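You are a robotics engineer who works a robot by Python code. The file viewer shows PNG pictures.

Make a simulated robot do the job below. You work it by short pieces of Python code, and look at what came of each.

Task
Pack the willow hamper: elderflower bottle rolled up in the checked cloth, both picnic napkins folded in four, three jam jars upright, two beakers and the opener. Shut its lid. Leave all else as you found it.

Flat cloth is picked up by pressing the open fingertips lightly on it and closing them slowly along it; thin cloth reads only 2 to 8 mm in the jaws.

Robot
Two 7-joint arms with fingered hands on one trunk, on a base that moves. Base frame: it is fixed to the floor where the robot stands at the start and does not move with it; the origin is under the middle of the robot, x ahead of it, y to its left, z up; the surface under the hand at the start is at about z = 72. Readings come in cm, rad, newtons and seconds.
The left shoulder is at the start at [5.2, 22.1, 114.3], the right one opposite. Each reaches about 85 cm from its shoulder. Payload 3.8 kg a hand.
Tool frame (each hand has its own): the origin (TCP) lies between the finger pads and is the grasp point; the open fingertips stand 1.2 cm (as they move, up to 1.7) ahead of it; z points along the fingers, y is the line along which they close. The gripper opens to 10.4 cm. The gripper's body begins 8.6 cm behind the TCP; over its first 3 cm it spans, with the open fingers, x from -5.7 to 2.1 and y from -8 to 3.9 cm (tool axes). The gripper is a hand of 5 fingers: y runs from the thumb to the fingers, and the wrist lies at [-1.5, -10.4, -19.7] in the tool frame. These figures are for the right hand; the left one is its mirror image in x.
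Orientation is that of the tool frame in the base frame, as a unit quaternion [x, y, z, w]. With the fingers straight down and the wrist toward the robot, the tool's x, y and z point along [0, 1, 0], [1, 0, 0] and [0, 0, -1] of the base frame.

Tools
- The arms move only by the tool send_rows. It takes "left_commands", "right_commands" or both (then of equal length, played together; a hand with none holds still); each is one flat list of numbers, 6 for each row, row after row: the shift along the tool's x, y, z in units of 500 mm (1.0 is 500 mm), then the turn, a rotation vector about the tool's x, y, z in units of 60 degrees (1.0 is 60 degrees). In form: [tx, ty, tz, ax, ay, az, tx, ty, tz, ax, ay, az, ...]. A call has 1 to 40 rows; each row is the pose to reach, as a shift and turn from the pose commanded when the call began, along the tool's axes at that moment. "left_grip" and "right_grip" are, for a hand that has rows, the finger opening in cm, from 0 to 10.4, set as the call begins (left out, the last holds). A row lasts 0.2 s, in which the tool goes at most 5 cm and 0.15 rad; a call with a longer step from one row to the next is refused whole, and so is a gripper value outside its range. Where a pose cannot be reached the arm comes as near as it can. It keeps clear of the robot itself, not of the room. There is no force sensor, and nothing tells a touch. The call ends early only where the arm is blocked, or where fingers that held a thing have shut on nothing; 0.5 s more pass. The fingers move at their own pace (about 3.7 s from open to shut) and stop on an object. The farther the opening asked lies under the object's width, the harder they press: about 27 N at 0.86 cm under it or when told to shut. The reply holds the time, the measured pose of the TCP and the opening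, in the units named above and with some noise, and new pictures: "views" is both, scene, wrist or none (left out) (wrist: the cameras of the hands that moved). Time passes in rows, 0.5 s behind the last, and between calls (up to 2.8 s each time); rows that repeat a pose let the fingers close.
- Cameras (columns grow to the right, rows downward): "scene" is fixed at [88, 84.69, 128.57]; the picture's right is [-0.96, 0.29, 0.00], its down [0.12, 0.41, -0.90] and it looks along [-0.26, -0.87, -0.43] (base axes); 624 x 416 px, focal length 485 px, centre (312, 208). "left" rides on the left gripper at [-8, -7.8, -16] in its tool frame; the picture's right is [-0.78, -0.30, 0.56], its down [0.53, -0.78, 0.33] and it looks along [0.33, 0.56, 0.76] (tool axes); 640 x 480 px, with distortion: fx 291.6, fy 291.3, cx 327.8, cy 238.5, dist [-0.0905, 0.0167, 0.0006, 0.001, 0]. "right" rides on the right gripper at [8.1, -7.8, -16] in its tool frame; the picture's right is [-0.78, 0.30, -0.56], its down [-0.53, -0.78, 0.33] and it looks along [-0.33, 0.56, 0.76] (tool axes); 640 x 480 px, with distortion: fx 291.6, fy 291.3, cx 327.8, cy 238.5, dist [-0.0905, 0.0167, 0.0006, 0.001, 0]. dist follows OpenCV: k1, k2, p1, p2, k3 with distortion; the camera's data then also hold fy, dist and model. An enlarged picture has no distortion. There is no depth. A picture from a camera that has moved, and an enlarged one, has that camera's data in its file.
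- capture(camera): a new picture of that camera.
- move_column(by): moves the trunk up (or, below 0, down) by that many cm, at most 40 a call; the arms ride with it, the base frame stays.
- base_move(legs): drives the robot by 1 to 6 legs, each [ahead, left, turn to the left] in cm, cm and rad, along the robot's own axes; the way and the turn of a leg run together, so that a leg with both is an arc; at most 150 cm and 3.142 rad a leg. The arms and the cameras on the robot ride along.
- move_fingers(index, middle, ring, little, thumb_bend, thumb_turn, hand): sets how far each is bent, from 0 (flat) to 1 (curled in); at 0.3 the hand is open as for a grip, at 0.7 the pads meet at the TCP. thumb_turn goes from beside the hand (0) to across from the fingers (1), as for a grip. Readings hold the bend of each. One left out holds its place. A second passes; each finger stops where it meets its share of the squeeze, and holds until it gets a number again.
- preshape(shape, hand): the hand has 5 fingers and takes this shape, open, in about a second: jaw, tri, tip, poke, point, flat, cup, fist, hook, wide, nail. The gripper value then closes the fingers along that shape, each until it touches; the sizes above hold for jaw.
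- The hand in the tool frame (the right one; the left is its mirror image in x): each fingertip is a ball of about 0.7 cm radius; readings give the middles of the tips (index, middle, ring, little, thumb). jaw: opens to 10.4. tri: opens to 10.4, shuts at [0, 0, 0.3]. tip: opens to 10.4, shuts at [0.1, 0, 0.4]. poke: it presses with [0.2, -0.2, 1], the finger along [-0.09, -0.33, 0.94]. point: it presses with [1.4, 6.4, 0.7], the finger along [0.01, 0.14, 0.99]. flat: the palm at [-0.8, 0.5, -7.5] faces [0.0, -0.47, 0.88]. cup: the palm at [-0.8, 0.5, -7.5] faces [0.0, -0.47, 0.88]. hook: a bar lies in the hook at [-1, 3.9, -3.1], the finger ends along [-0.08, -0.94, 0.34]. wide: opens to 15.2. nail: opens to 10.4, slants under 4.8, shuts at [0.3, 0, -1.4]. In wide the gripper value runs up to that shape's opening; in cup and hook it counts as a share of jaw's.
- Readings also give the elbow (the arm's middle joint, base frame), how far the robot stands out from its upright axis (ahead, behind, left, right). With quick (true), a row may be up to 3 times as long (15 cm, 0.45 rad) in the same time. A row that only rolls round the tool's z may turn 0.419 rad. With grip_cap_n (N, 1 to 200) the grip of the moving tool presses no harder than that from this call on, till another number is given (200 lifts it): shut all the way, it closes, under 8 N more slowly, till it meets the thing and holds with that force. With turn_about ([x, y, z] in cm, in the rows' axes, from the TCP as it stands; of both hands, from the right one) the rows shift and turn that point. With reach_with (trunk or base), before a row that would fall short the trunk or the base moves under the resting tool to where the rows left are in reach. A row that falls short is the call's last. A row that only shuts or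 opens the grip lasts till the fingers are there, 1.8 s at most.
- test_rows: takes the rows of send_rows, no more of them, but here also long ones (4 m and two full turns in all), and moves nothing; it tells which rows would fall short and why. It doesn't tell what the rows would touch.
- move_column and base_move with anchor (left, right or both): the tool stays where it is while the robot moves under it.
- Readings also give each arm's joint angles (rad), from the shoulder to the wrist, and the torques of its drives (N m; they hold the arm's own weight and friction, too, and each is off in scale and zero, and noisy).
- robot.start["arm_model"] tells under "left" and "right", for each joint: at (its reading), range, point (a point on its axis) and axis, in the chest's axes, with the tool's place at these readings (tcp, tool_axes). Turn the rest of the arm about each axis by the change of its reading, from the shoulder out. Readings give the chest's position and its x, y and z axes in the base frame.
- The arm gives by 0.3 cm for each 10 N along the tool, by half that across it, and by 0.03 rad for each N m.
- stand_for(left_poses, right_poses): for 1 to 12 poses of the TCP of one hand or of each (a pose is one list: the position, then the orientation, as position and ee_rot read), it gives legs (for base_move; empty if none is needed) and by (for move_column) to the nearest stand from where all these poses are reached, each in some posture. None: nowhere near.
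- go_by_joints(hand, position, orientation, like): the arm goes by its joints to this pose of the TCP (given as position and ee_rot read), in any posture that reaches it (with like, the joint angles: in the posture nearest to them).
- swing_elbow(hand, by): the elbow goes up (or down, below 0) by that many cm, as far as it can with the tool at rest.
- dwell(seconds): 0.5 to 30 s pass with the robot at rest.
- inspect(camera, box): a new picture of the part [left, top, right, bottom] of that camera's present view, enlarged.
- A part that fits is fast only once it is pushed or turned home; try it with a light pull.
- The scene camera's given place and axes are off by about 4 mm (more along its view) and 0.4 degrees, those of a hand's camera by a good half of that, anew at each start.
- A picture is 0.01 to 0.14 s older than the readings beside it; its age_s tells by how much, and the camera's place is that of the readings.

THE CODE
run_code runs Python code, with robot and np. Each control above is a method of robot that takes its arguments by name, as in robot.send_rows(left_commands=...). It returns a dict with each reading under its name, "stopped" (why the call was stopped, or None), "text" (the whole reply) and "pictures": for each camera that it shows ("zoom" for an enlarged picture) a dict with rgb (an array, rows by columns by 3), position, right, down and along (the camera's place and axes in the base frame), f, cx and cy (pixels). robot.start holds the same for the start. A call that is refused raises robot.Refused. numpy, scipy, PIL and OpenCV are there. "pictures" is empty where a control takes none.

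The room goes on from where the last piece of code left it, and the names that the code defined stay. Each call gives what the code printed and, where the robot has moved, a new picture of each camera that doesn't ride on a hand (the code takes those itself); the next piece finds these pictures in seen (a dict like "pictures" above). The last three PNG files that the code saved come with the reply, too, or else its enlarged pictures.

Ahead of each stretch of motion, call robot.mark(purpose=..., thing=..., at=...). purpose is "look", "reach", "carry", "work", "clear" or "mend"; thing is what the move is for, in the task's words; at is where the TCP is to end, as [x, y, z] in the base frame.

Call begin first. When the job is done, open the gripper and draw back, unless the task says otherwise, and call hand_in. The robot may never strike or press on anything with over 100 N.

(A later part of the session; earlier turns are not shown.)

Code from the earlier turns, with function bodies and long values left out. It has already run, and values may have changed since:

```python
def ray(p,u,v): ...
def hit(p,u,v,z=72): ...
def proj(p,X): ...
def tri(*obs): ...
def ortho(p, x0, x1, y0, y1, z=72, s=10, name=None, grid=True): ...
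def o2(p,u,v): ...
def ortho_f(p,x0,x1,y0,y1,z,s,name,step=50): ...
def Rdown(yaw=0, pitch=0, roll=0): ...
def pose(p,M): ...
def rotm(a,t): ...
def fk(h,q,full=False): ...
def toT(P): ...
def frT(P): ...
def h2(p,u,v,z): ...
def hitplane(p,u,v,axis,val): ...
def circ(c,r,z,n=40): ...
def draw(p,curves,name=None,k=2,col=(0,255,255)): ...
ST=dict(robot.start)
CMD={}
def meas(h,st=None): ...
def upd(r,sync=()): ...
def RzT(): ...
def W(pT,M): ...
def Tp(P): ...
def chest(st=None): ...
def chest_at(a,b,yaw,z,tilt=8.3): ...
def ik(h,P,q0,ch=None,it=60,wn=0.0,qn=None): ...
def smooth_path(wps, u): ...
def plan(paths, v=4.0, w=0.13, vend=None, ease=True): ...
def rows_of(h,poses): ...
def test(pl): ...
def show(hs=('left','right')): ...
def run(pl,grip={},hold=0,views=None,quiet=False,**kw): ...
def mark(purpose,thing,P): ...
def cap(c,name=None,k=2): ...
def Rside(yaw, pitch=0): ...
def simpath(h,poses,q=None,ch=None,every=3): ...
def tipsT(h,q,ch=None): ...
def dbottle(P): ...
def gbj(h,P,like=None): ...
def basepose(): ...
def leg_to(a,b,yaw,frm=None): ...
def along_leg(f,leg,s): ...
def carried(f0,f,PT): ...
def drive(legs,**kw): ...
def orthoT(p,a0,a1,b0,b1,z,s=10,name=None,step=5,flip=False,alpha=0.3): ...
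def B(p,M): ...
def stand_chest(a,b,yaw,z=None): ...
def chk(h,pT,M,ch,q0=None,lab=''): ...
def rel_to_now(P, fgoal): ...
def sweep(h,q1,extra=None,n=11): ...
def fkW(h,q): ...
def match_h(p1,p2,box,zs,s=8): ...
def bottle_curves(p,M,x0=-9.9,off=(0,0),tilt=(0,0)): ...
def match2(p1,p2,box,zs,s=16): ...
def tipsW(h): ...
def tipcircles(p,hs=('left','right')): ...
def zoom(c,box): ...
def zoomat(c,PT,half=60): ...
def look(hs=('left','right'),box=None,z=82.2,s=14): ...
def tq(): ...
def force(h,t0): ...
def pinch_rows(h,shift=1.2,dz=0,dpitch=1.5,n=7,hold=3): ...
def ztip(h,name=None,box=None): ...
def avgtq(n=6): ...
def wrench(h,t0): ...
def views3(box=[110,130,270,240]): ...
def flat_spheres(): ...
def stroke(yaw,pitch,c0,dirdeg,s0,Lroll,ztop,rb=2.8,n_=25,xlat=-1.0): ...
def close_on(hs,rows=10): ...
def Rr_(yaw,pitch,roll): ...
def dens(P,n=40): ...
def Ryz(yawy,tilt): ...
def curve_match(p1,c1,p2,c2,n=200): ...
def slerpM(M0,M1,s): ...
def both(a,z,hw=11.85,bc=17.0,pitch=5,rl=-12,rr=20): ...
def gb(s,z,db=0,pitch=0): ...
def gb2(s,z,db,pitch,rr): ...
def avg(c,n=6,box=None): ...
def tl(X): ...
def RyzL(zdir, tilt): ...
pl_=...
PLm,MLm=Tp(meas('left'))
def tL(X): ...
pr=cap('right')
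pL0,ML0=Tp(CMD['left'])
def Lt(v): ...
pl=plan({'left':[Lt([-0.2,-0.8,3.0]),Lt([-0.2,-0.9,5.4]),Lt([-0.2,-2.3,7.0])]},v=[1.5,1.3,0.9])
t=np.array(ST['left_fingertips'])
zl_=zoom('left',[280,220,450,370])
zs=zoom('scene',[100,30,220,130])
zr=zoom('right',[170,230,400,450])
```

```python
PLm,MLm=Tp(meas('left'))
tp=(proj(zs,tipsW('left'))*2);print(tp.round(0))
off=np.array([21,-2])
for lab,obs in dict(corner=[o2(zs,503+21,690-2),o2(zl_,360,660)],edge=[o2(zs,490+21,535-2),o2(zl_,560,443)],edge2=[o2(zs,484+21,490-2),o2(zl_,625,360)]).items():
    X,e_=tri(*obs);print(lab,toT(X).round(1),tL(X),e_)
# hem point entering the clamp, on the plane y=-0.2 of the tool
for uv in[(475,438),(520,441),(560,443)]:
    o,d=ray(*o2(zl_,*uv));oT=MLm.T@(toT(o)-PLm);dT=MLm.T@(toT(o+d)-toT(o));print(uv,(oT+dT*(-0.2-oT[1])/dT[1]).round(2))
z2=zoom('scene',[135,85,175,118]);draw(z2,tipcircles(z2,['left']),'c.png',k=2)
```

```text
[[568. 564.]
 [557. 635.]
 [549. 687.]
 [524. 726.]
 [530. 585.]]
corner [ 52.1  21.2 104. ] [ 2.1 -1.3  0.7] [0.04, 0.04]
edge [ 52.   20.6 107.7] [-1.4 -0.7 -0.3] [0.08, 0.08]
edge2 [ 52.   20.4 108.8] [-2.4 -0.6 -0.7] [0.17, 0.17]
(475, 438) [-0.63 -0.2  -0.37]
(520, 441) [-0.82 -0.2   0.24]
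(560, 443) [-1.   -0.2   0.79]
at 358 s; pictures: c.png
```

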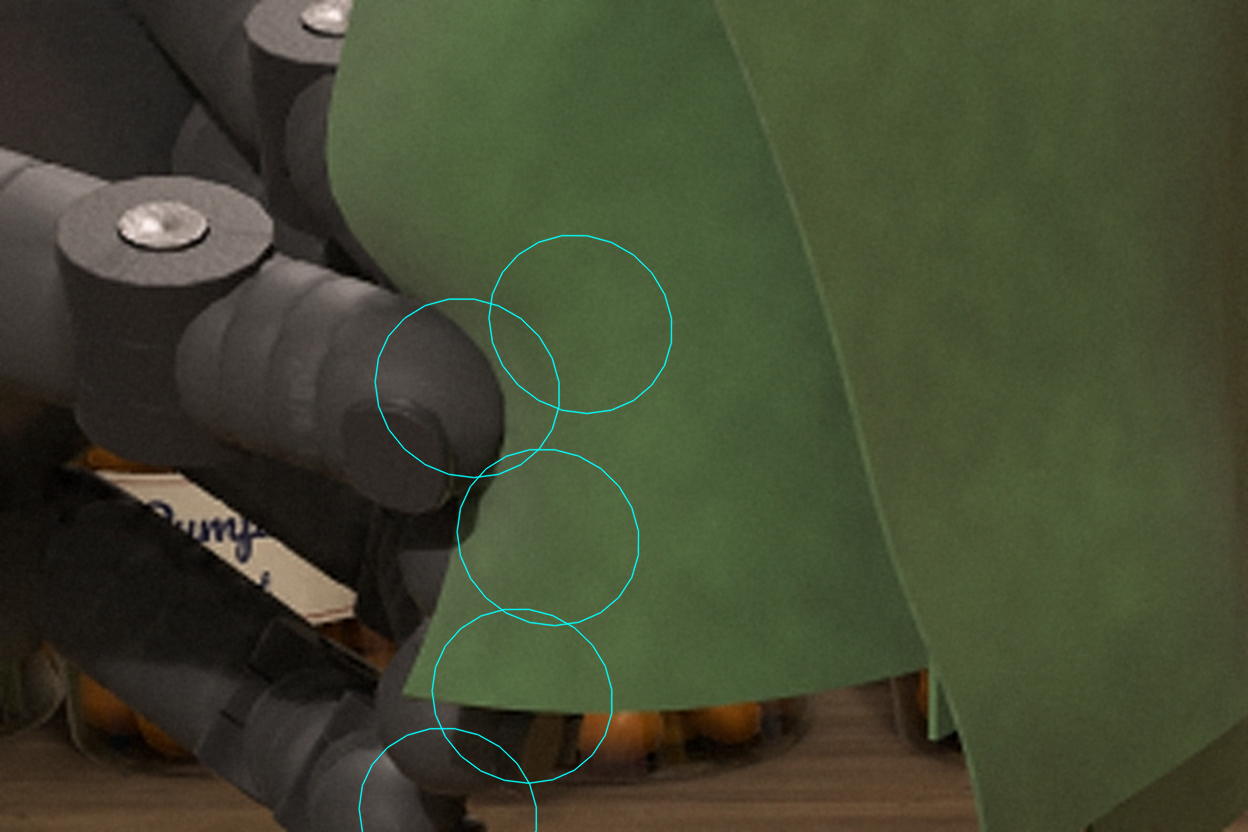

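```python
pL0,ML0=Tp(CMD['left'])
run({'left':[Lt([0,0.2,0]),Lt([0,0.4,0]),Lt([0,0.6,0]),Lt([0,0.7,0]),Lt([0,0.7,0]),Lt([0,0.7,0])]},grip={'left':3.0})
zl_=zoom('left',[280,220,450,370]);draw(zl_,[],'a.png',k=2)
z2=zoom('scene',[125,75,185,120]);draw(z2,[],'c.png',k=2)
zr=zoom('right',[170,230,400,450]);draw(zr,[],'b.png',k=2)
```

```text
left T [ 51.1   19.6  106.23] err [-0.04 -0.01 -0.07] 0.004 grip 3.0 bend [0.58, 0.59, 0.58, 0.59, 0.58, 1.0] q [ 1.16  0.81 -1.19  2.17 -0.02 -1.02  2.7 ] elb [ 91.39 -12.42 104.19]
at 366 s; pictures: scene, a.png, c.png, b.png
```

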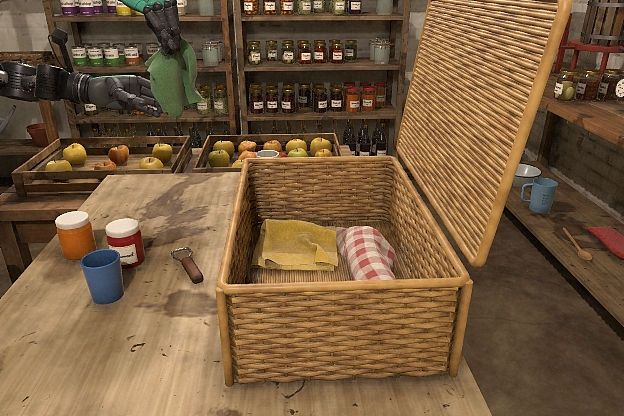

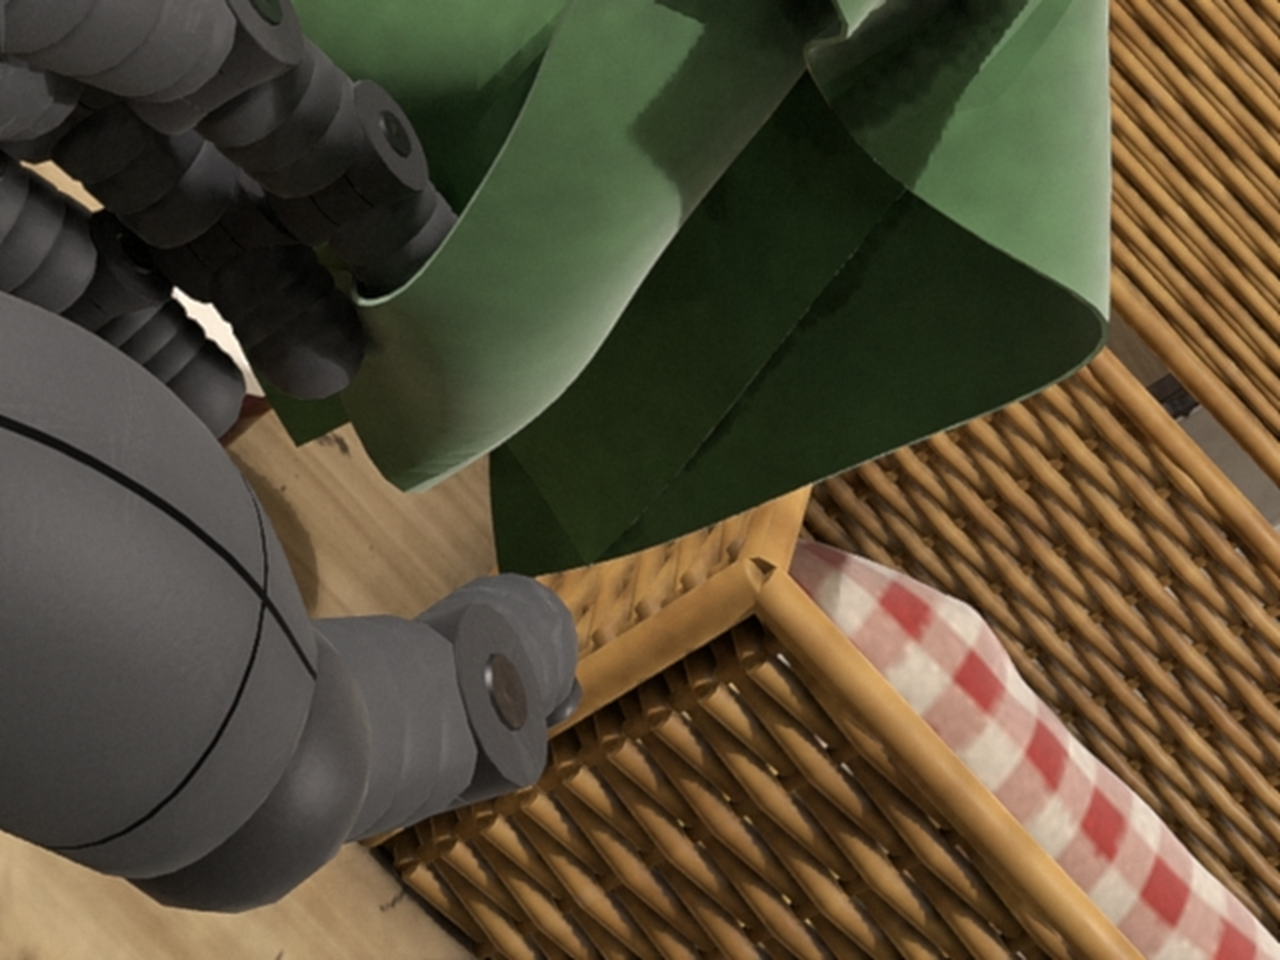

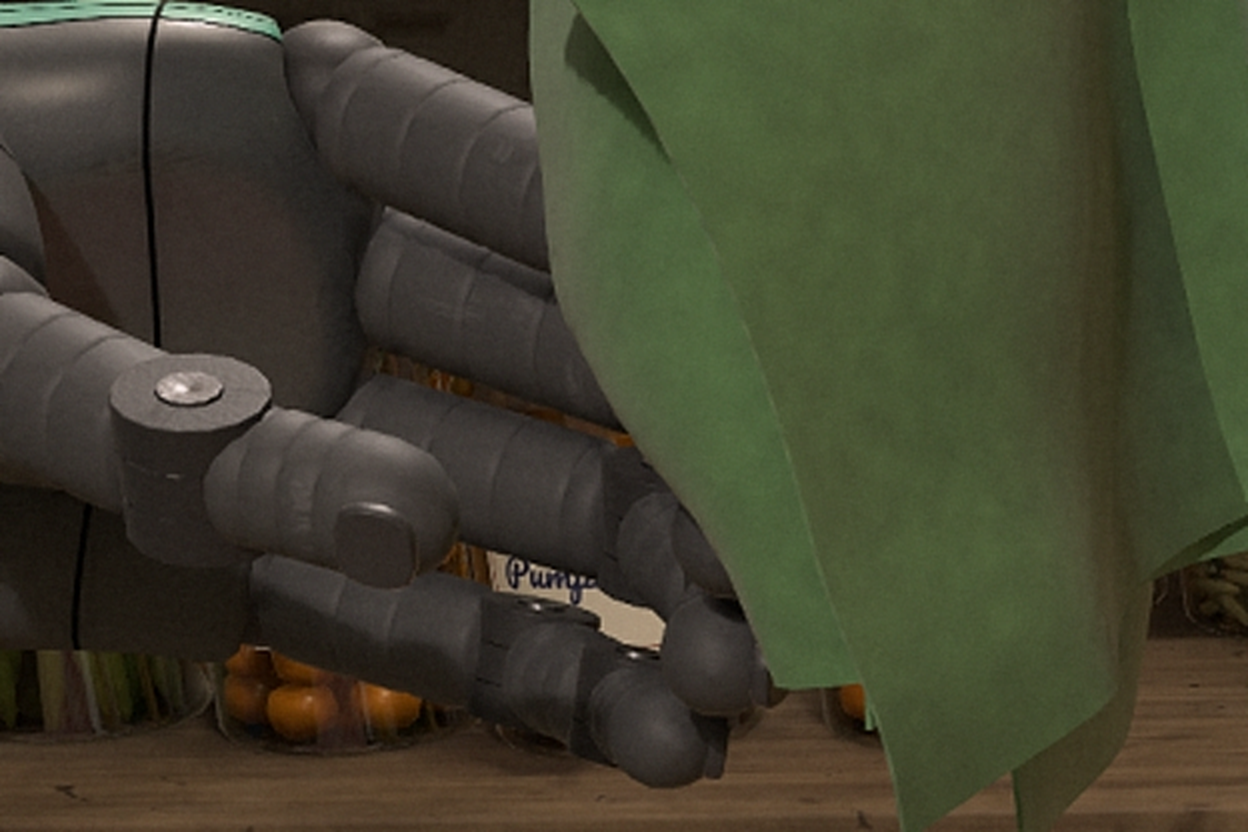

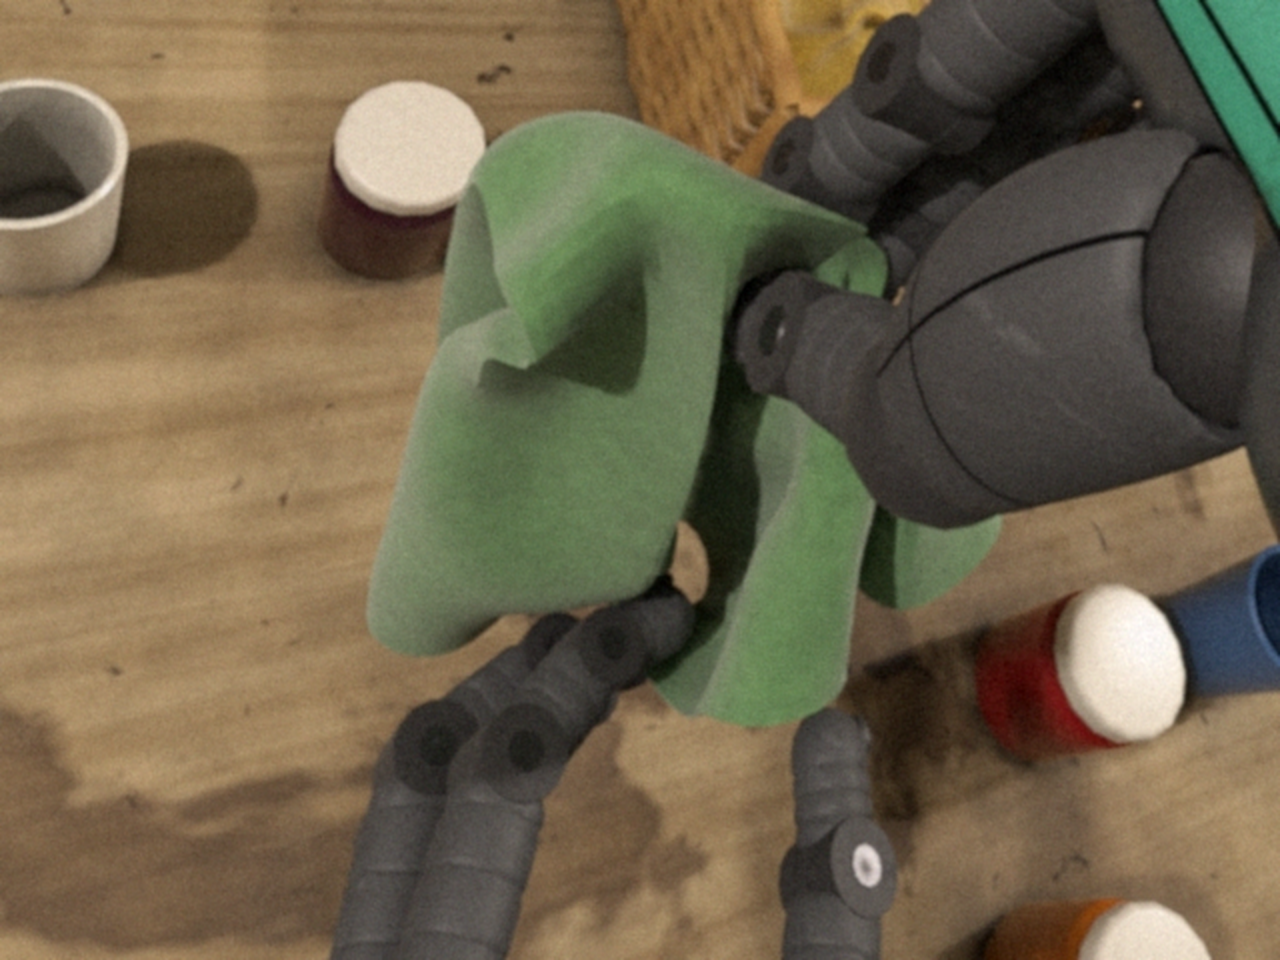

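```python
pL0,ML0=Tp(CMD['left'])
ML=RyzL(138,-20)
p1=pL0+np.array([np.cos(np.radians(138)),np.sin(np.radians(138)),0])*(-4.0)+[0,0,1.6]
pl=plan({'left':[W(p1,ML)]},v=1.2)
run(pl)
zl_=zoom('left',[280,220,450,370]);draw(zl_,[],'a.png',k=2)
z2=zoom('scene',[125,60,205,120]);draw(z2,tipcircles(z2,['left']),'c.png',k=2)
zr=zoom('right',[170,230,400,450]);draw(zr,tipcircles(zr,['left']),'b.png',k=2)
```

```text
left T [ 54.02  16.87 107.88] err [-0.09 -0.07 -0.02] 0.005 grip 3.04 bend [0.58, 0.59, 0.58, 0.59, 0.58, 1.0] q [ 1.24  0.94 -1.15  2.29  0.24 -1.11  2.54] elb [ 93.42 -14.71 107.1 ]
at 372 s; pictures: scene, a.png, c.png, b.png
```

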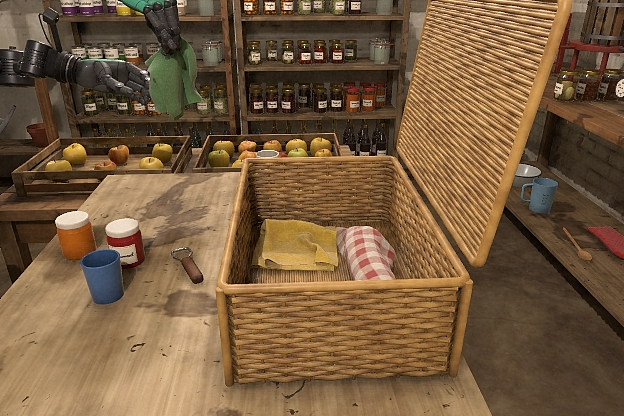

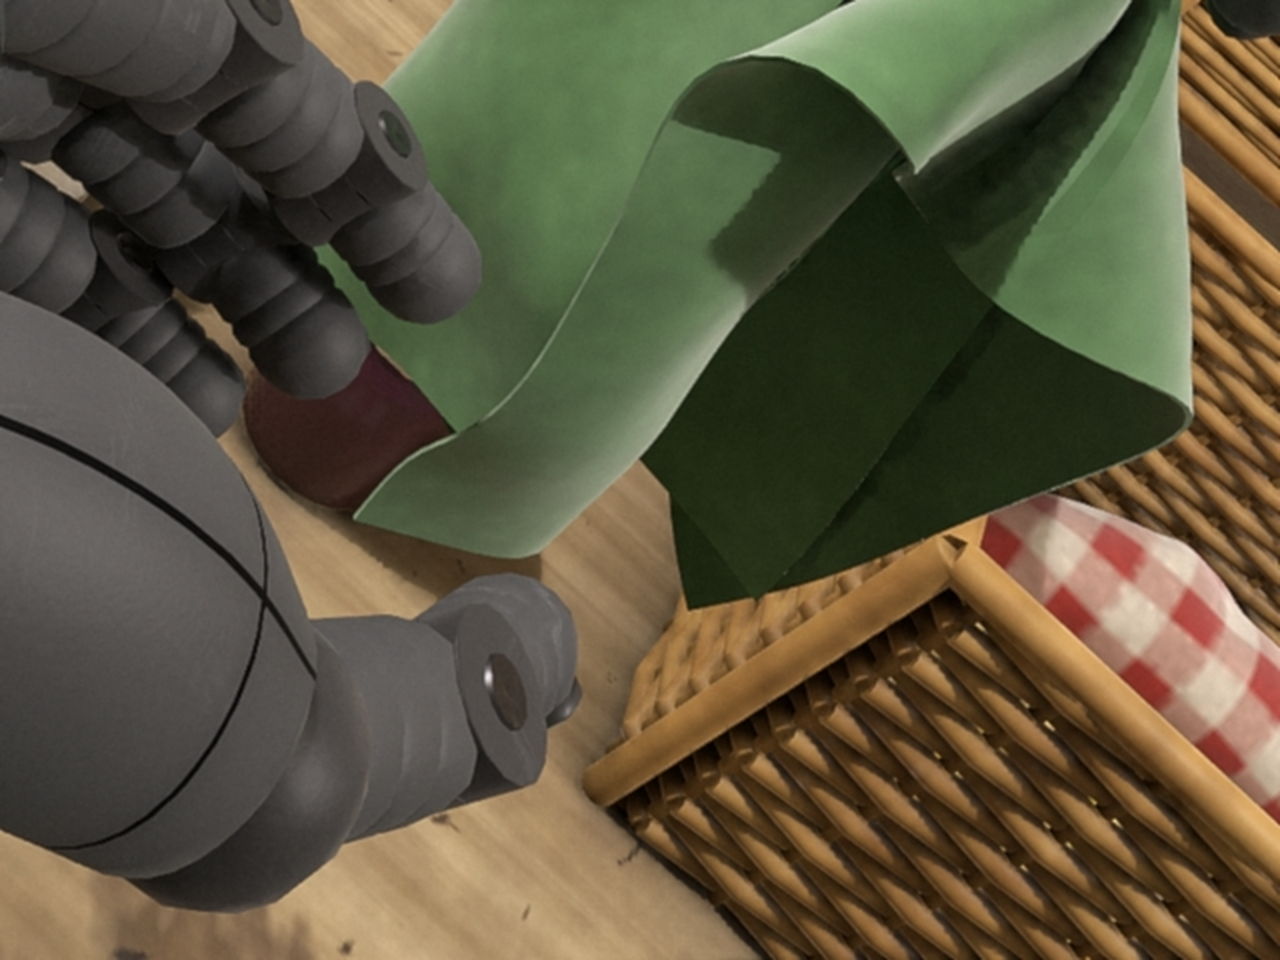

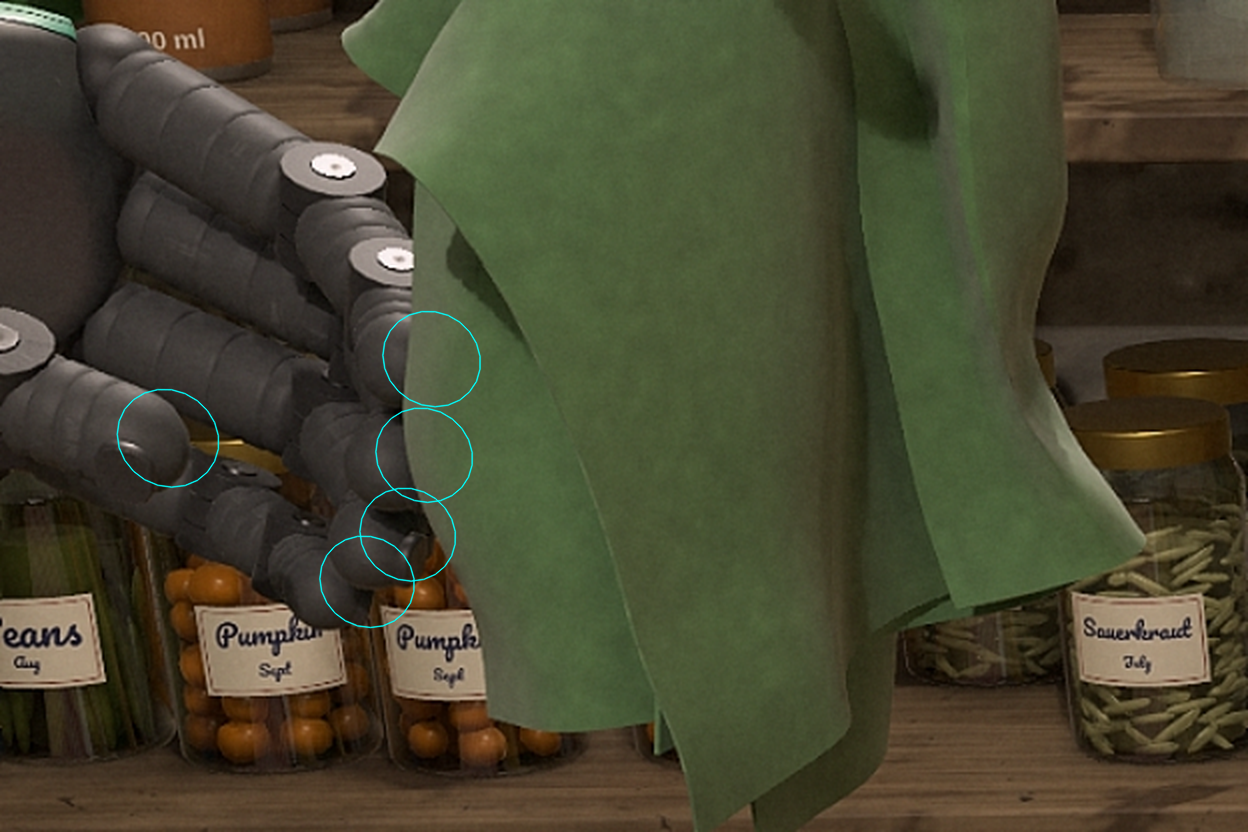

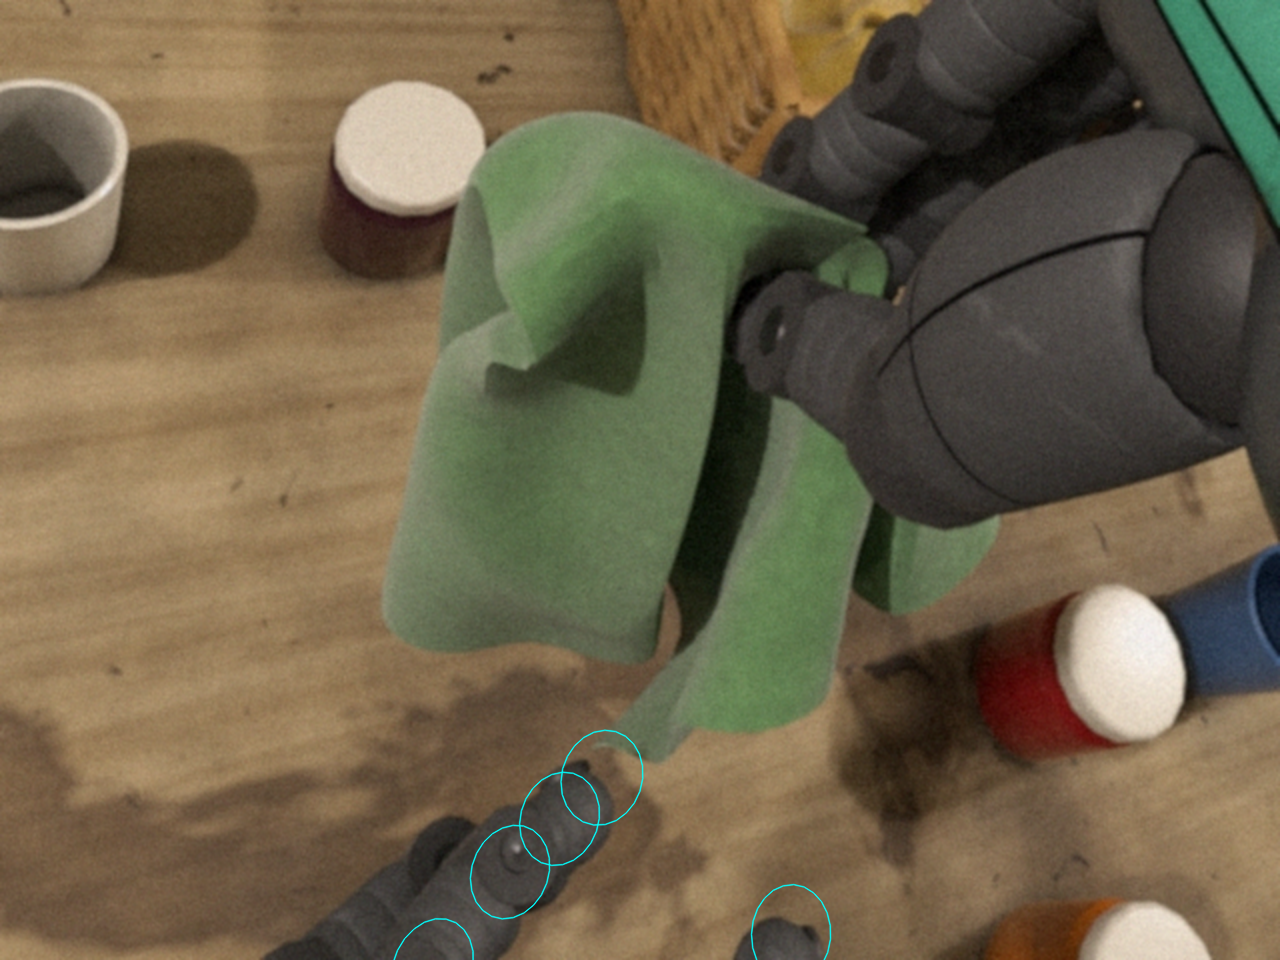

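```python
PLm,MLm=Tp(meas('left'))
oz=np.array([32,0]);orr=np.array([32,-31])
def T3(lab,*obs):
    X,e_=tri(*obs);print(lab,toT(X).round(1),tL(X),e_)
T3('corner',o2(zl_,355,520),o2(z2,*(oz+[490,720])),o2(zr,*(orr+[590,748])))
T3('bulge',o2(zl_,470,435),o2(zr,*(orr+[635,663])))
T3('bottomfold',o2(zl_,530,556),o2(z2,*(oz+[600,730])))
hemL=[(355,520),(400,465),(470,428),(520,385),(560,325),(600,255),(640,175),(680,100),(730,62)]
hemS=[(490,720),(482,640),(460,590),(430,520),(408,450),(405,400),(411,330),(414,250),(415,190),(345,40)]
C=np.array(hemS,float)+oz;s=np.r_[0,np.cumsum(np.linalg.norm(np.diff(C,axis=0),axis=1))];t=np.linspace(0,s[-1],300);C=np.stack([np.interp(t,s,C[:,0]),np.interp(t,s,C[:,1])],1)
for uv in hemL:
    res=[tri(o2(zl_,*uv),o2(z2,*c)) for c in C];e_=np.array([max(r[1]) for r in res]);k=e_.argmin();print(uv,toT(res[k][0]).round(1),tL(res[k][0]),e_[k])
```

```text
corner [ 51.1  17.4 103.2] [3.5 1.5 4. ] [0.27, 0.09, 0.26]
bulge [ 50.  18. 105.] [1.4 1.9 4.5] [0.43, 0.43]
bottomfold [ 49.1  19.5 103.3] [2.4 1.3 6.6] [0.18, 0.18]
(355, 520) [ 51.1  17.2 103.4] [3.4 1.7 3.7] 0.0
(400, 465) [ 51.3  17.  104.8] [2.2 1.7 3.1] 0.0
(470, 428) [ 51.6  17.2 106.4] [0.7 1.3 2.4] 0.0
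(520, 385) [ 51.8  17.2 107.5] [-0.3  1.2  1.9] 0.0
(560, 325) [ 51.7  17.1 108.4] [-1.2  1.4  1.6] 0.0
(600, 255) [ 51.5  16.8 109.4] [-2.1  1.7  1.2] 0.0
(640, 175) [ 51.4  16.5 110.5] [-3.   2.   0.7] 0.01
(680, 100) [ 51.7  16.2 111.7] [-4.   2.1 -0.1] 0.0
(730, 62) [ 52.   16.2 112.5] [-4.8  1.9 -0.5] 0.0
at 372 s; pictures: none, as the robot has not moved
```

```python
pL0,ML0=Tp(CMD['left'])
pl=plan({'left':[Lt([-0.3,1.2,0.3]),Lt([-0.4,1.25,3.7])]},v=[0.6,1.0])
run(pl,grip={'left':3.4})
zl_=zoom('left',[280,220,450,370]);draw(zl_,[],'a.png',k=2)
z2=zoom('scene',[125,60,205,120]);draw(z2,[],'c.png',k=2)
zr=zoom('right',[170,230,400,450]);draw(zr,[],'b.png',k=2)
```

```text
left T [ 50.43  18.37 106.95] err [-0.16 -0.06 -0.06] 0.007 grip 3.33 bend [0.57, 0.57, 0.57, 0.57, 0.57, 1.0] q [ 1.25  0.82 -1.16  2.15  0.22 -1.09  2.51] elb [ 90.51 -12.71 106.01]
at 379 s; pictures: scene, a.png, c.png, b.png
```

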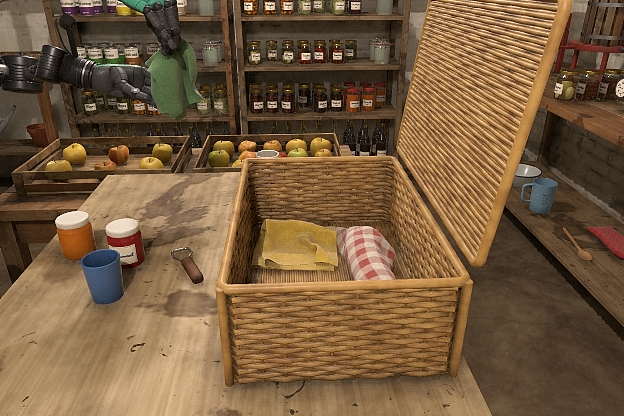

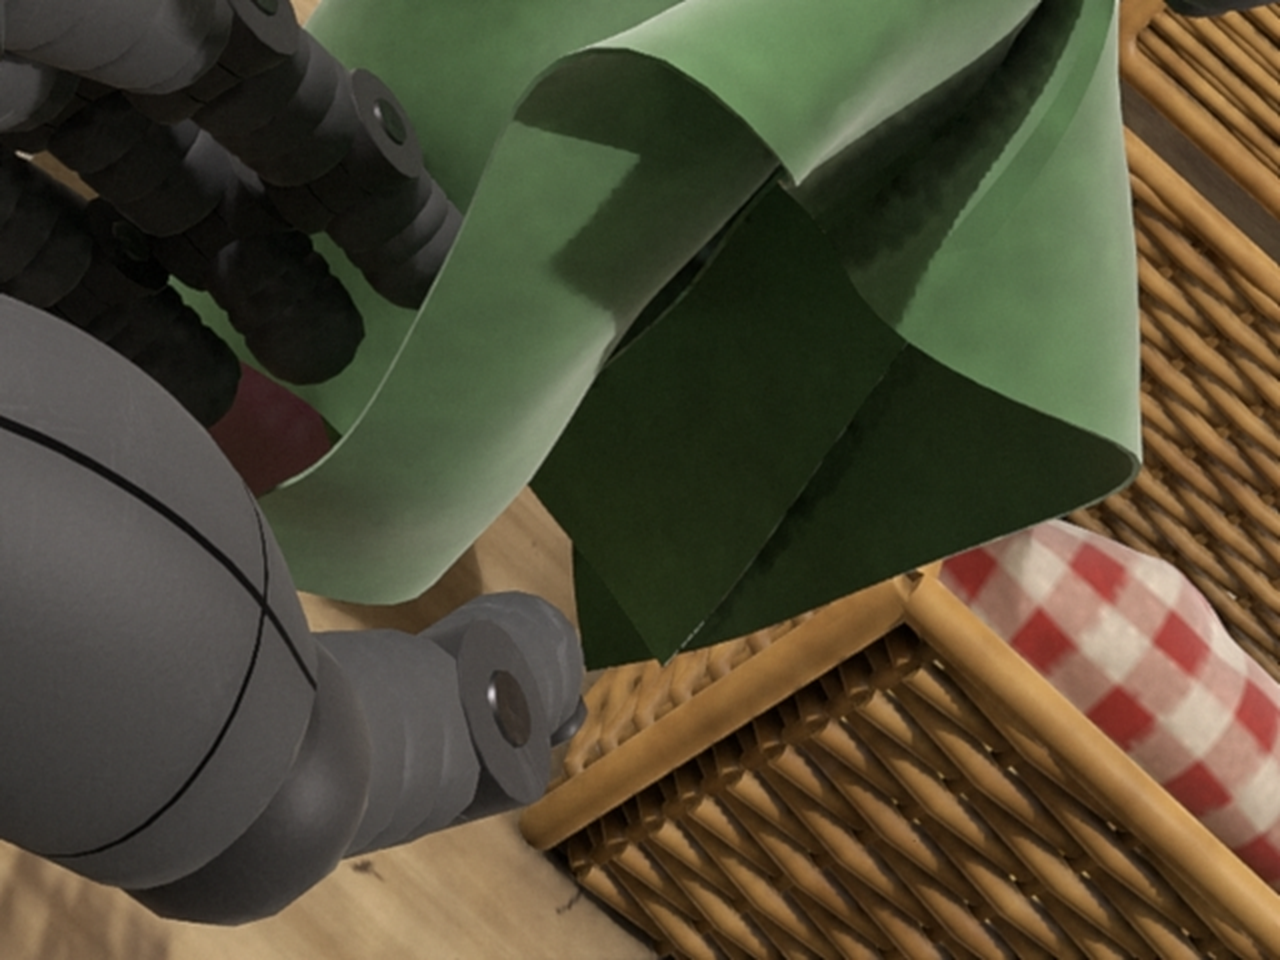

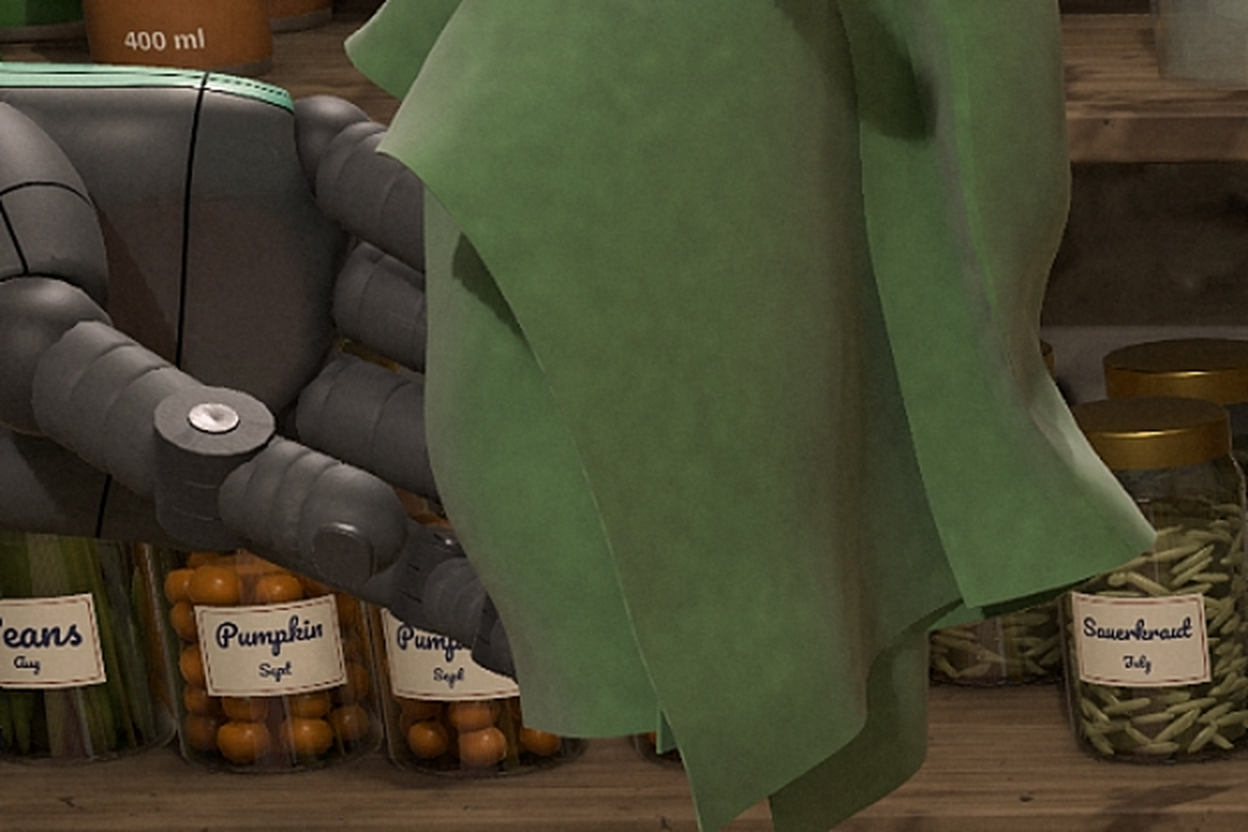

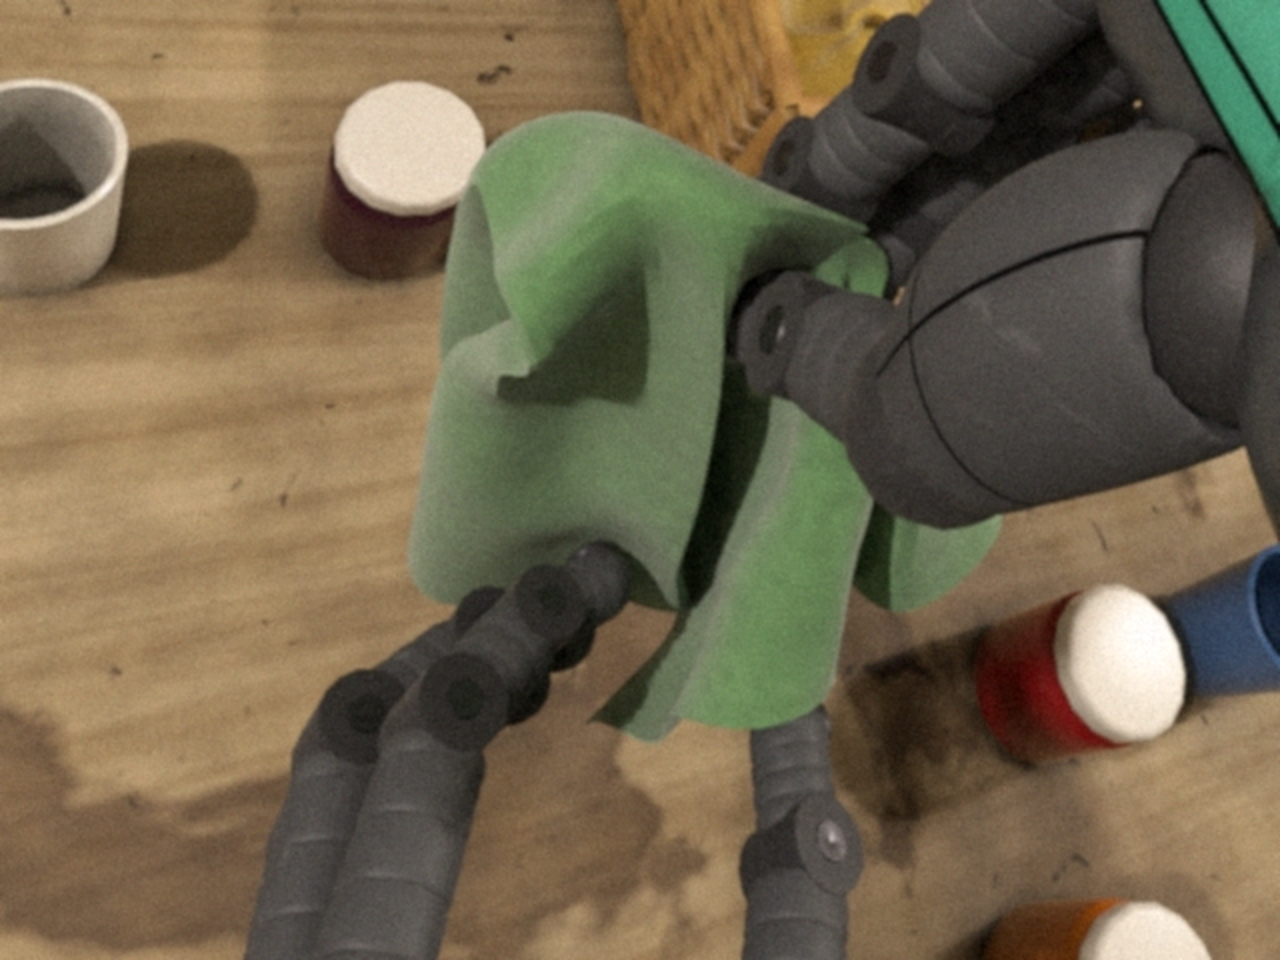

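```python
pL0,ML0=Tp(CMD['left'])
run({'left':[Lt([0,-0.1,-0.1]),Lt([0,-0.2,-0.2])]+[Lt([0,-0.3,-0.25])]*5},grip={'left':0})
t=np.array(ST['left_fingertips']);print(t.tolist())
zl_=zoom('left',[280,220,450,370]);draw(zl_,[],'a.png',k=2)
z2=zoom('scene',[125,60,205,120]);draw(z2,[],'c.png',k=2)
zr=zoom('right',[170,230,400,450]);draw(zr,[],'b.png',k=2)
```

```text
left T [ 50.8   18.47 107.  ] err [-0.16 -0.02 -0.09] 0.007 grip 0.0 bend [0.69, 0.71, 0.72, 0.72, 0.7, 1.0] q [ 1.25  0.82 -1.16  2.16  0.22 -1.1   2.51] elb [ 90.62 -12.7  105.9 ]
[[-0.65, 0.41, 0.47], [1.08, 0.2, 0.39], [2.73, 0.01, -0.09], [4.34, 0.19, -1.23], [0.01, -0.77, 0.4]]
at 385 s; pictures: scene, a.png, c.png, b.png
```

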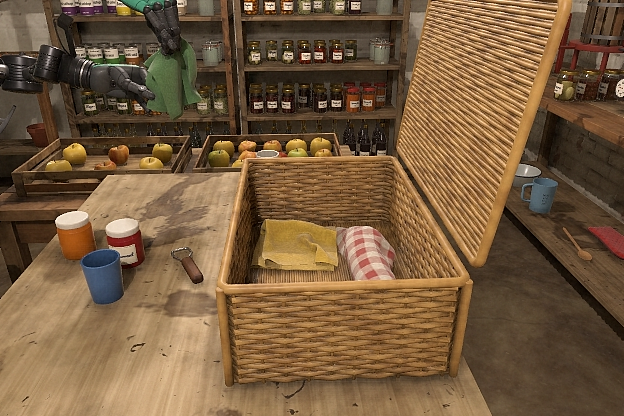

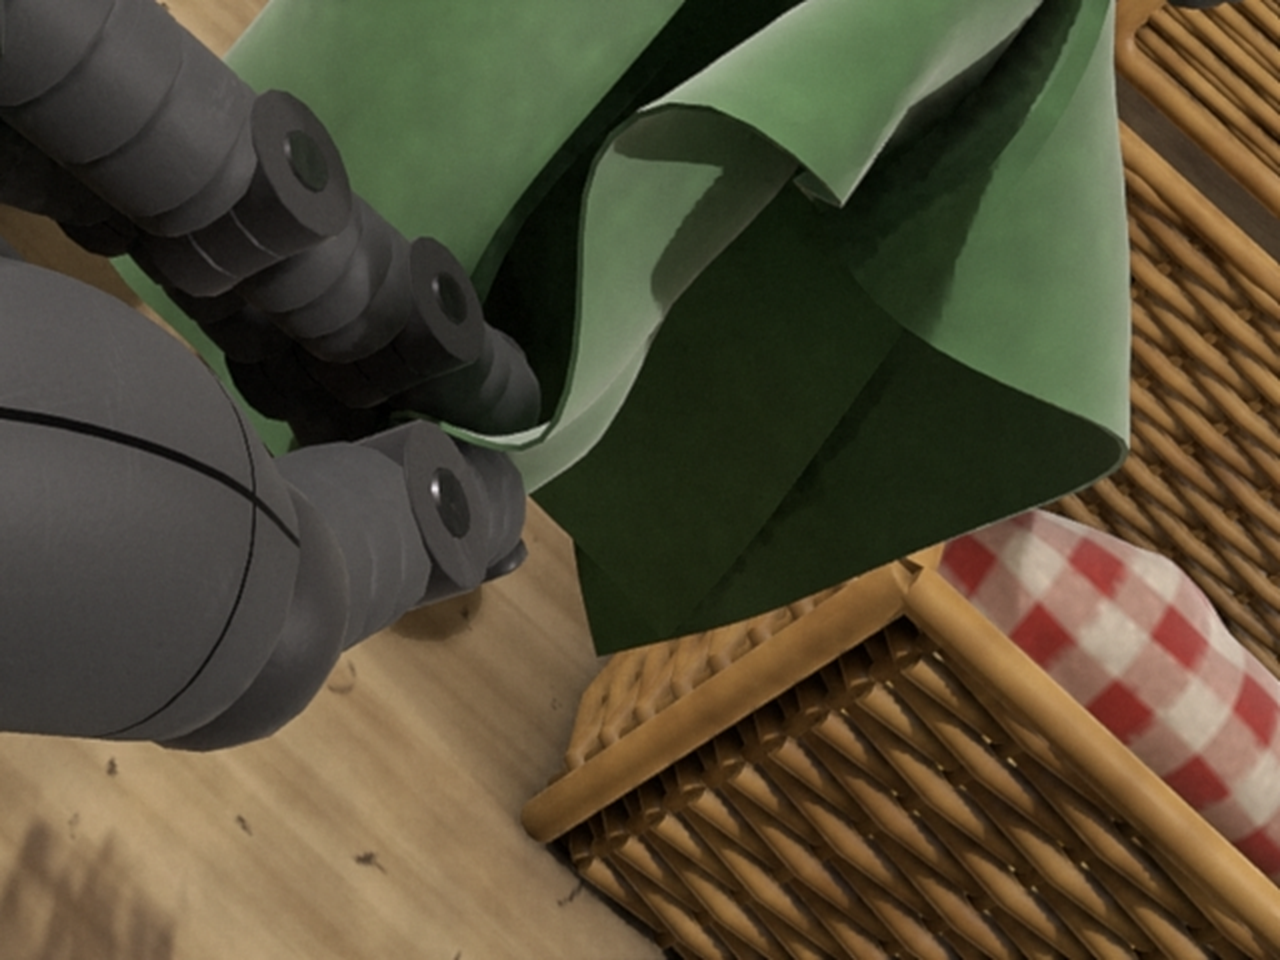

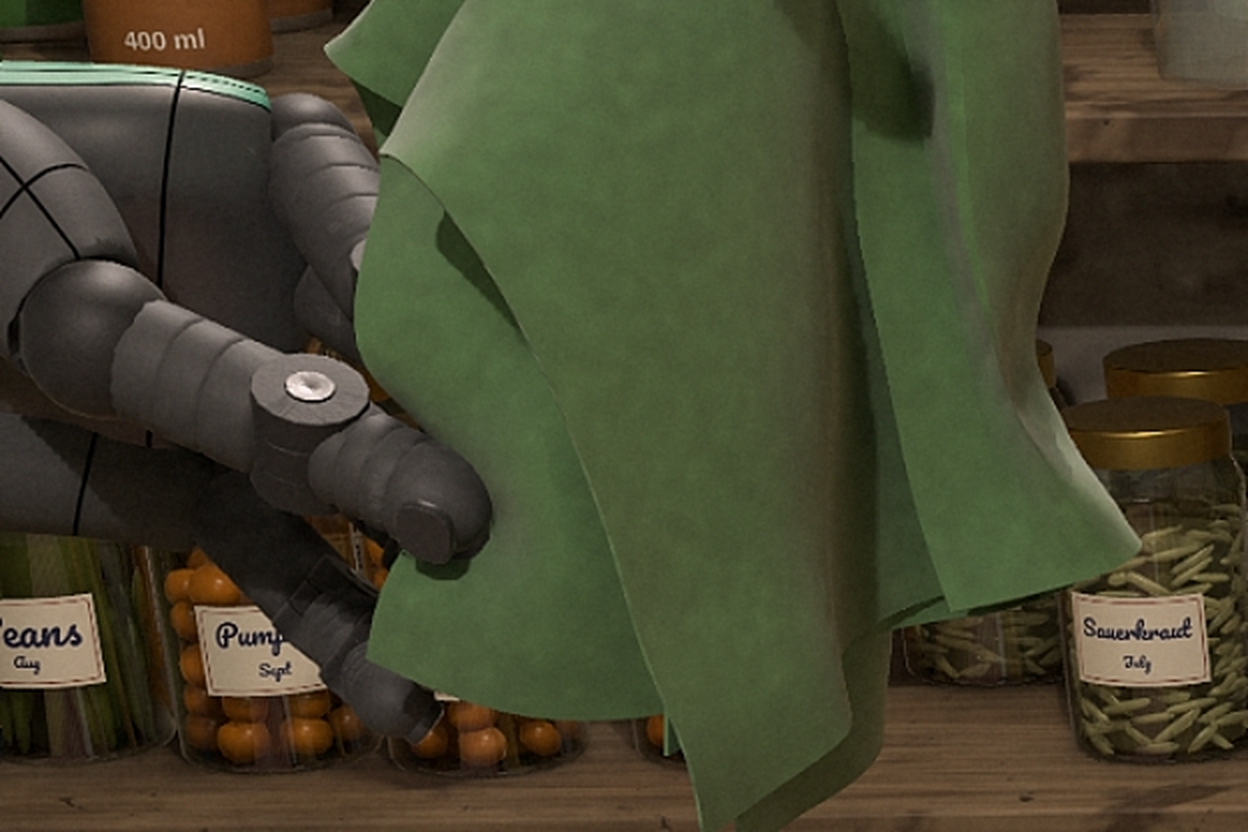

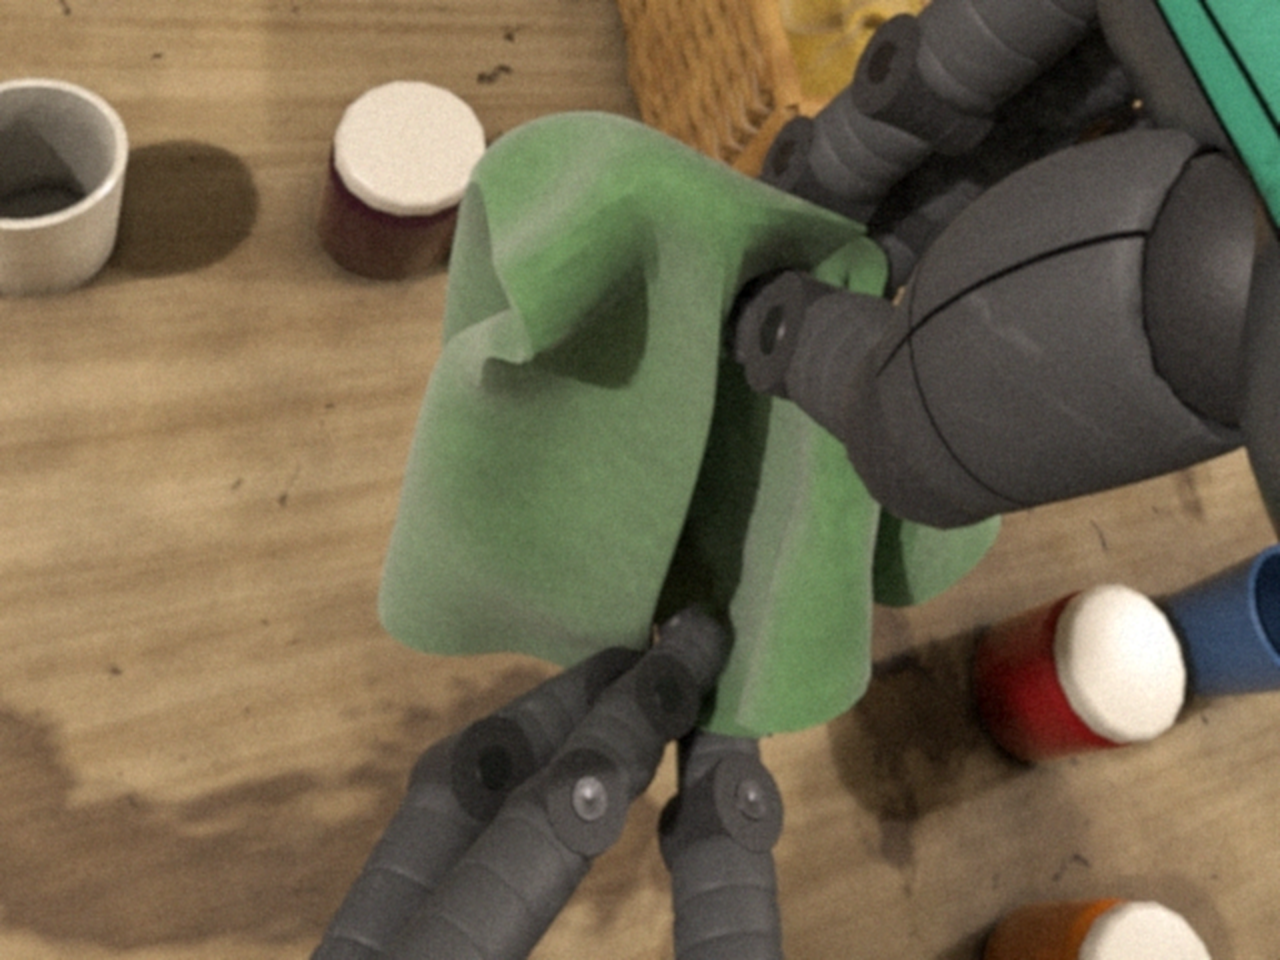

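```python
pL0,ML0=Tp(CMD['left']);pR0,MR0=Tp(CMD['right'])
MLh=Rdown(150,30,10)
pL=[W(pL0+[0.3,-0.3,0.6],ML0),W([52,15,110],slerpM(ML0,MLh,0.3)),W([53,10,121],slerpM(ML0,MLh,0.75)),W([53,7,134],MLh)]
pR=[W(pR0+[-0.2,0.5,-0.3],MR0),W([45,27,117],Rdown(165,10,25)),W([47,30,115],Rdown(195,5,50)),W([50,26,108],Ryz(215,0))]
pl=plan({'left':pL,'right':pR},v=[0.2,3,3.5,3.5],w=0.14)
r=robot.test_rows(**{h+'_commands':rows_of(h,pl[h]) for h in pl});print(len(pl['right']),r['text'].split('\n')[0])
q=simpath('left',pl['left'],every=3);q=simpath('right',pl['right'],every=3)
```

```text
21 every row is in reach
0 [ 1.24  0.83 -1.16  2.17  0.22 -1.1   2.51] 0.0 0.00 elb [ 90.79 -12.81 105.9 ] wr [ 72.13  13.51 112.44]
3 [ 1.25  0.84 -1.15  2.18  0.23 -1.1   2.51] 0.0 0.00 elb [ 90.95 -13.   106.12] wr [ 72.37  13.32 112.85]
6 [ 1.34  0.94 -1.18  2.19  0.34 -0.98  2.26] 0.0 0.00 elb [ 92.69 -14.77 108.6 ] wr [ 72.33  10.39 114.61]
9 [ 1.53  1.06 -1.24  2.15  0.6  -0.81  1.76] 0.0 0.00 elb [ 94.94 -16.46 112.56] wr [ 71.99   6.29 118.87]
12 [ 1.78  1.09 -1.29  2.04  1.06 -0.76  1.08] 0.0 0.00 elb [ 95.87 -16.85 116.68] wr [ 71.47   2.83 126.76]
15 [ 1.96  1.03 -1.25  1.86  1.41 -0.88  0.52] 0.0 0.00 elb [ 94.84 -16.02 119.83] wr [ 71.04   0.73 135.22]
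18 [ 2.08  0.91 -1.2   1.63  1.58 -1.04  0.17] 0.0 0.00 elb [ 92.77 -14.22 122.91] wr [ 70.53  -0.47 142.91]
20 [ 2.13  0.86 -1.19  1.53  1.61 -1.11  0.06] 0.0 0.00 elb [ 91.9  -13.22 124.28] wr [ 70.33  -0.77 145.82]
0 [ 2.04  0.02 -1.46  1.08  0.98 -1.8   1.73] 0.0 0.00 elb [ 70.5   45.75 124.39] wr [ 59.95  15.85 133.28]
3 [ 2.03  0.03 -1.46  1.1   0.97 -1.8   1.73] 0.0 0.00 elb [ 70.34  46.11 124.26] wr [ 59.81  16.17 133.04]
6 [ 2.    0.37 -1.41  1.48  0.96 -1.67  1.71] 0.0 0.00 elb [ 68.95  55.73 123.1 ] wr [ 60.33  25.49 132.9 ]
9 [ 1.88  0.72 -1.3   1.76  1.03 -1.33  1.55] 0.0 0.00 elb [ 70.58  65.61 119.52] wr [ 59.8   36.84 131.38]
12 [ 1.7   0.92 -1.17  1.78  1.38 -0.97  1.19] 0.0 0.00 elb [ 73.12  70.82 115.66] wr [ 56.15  45.5  128.16]
15 [ 1.45  0.96 -1.04  1.67  1.92 -0.78  0.7 ] 0.0 0.00 elb [ 74.15  71.89 111.29] wr [ 51.47  50.3  121.49]
18 [ 1.16  0.81 -0.88  1.51  2.35 -0.81  0.33] 0.0 0.00 elb [ 73.88  68.97 104.92] wr [ 47.98  49.62 111.2 ]
20 [ 1.06  0.72 -0.83  1.43  2.47 -0.86  0.23] 0.0 0.00 elb [ 73.96  66.92 102.15] wr [ 47.25  48.15 106.49]
at 385 s; pictures: scene
```

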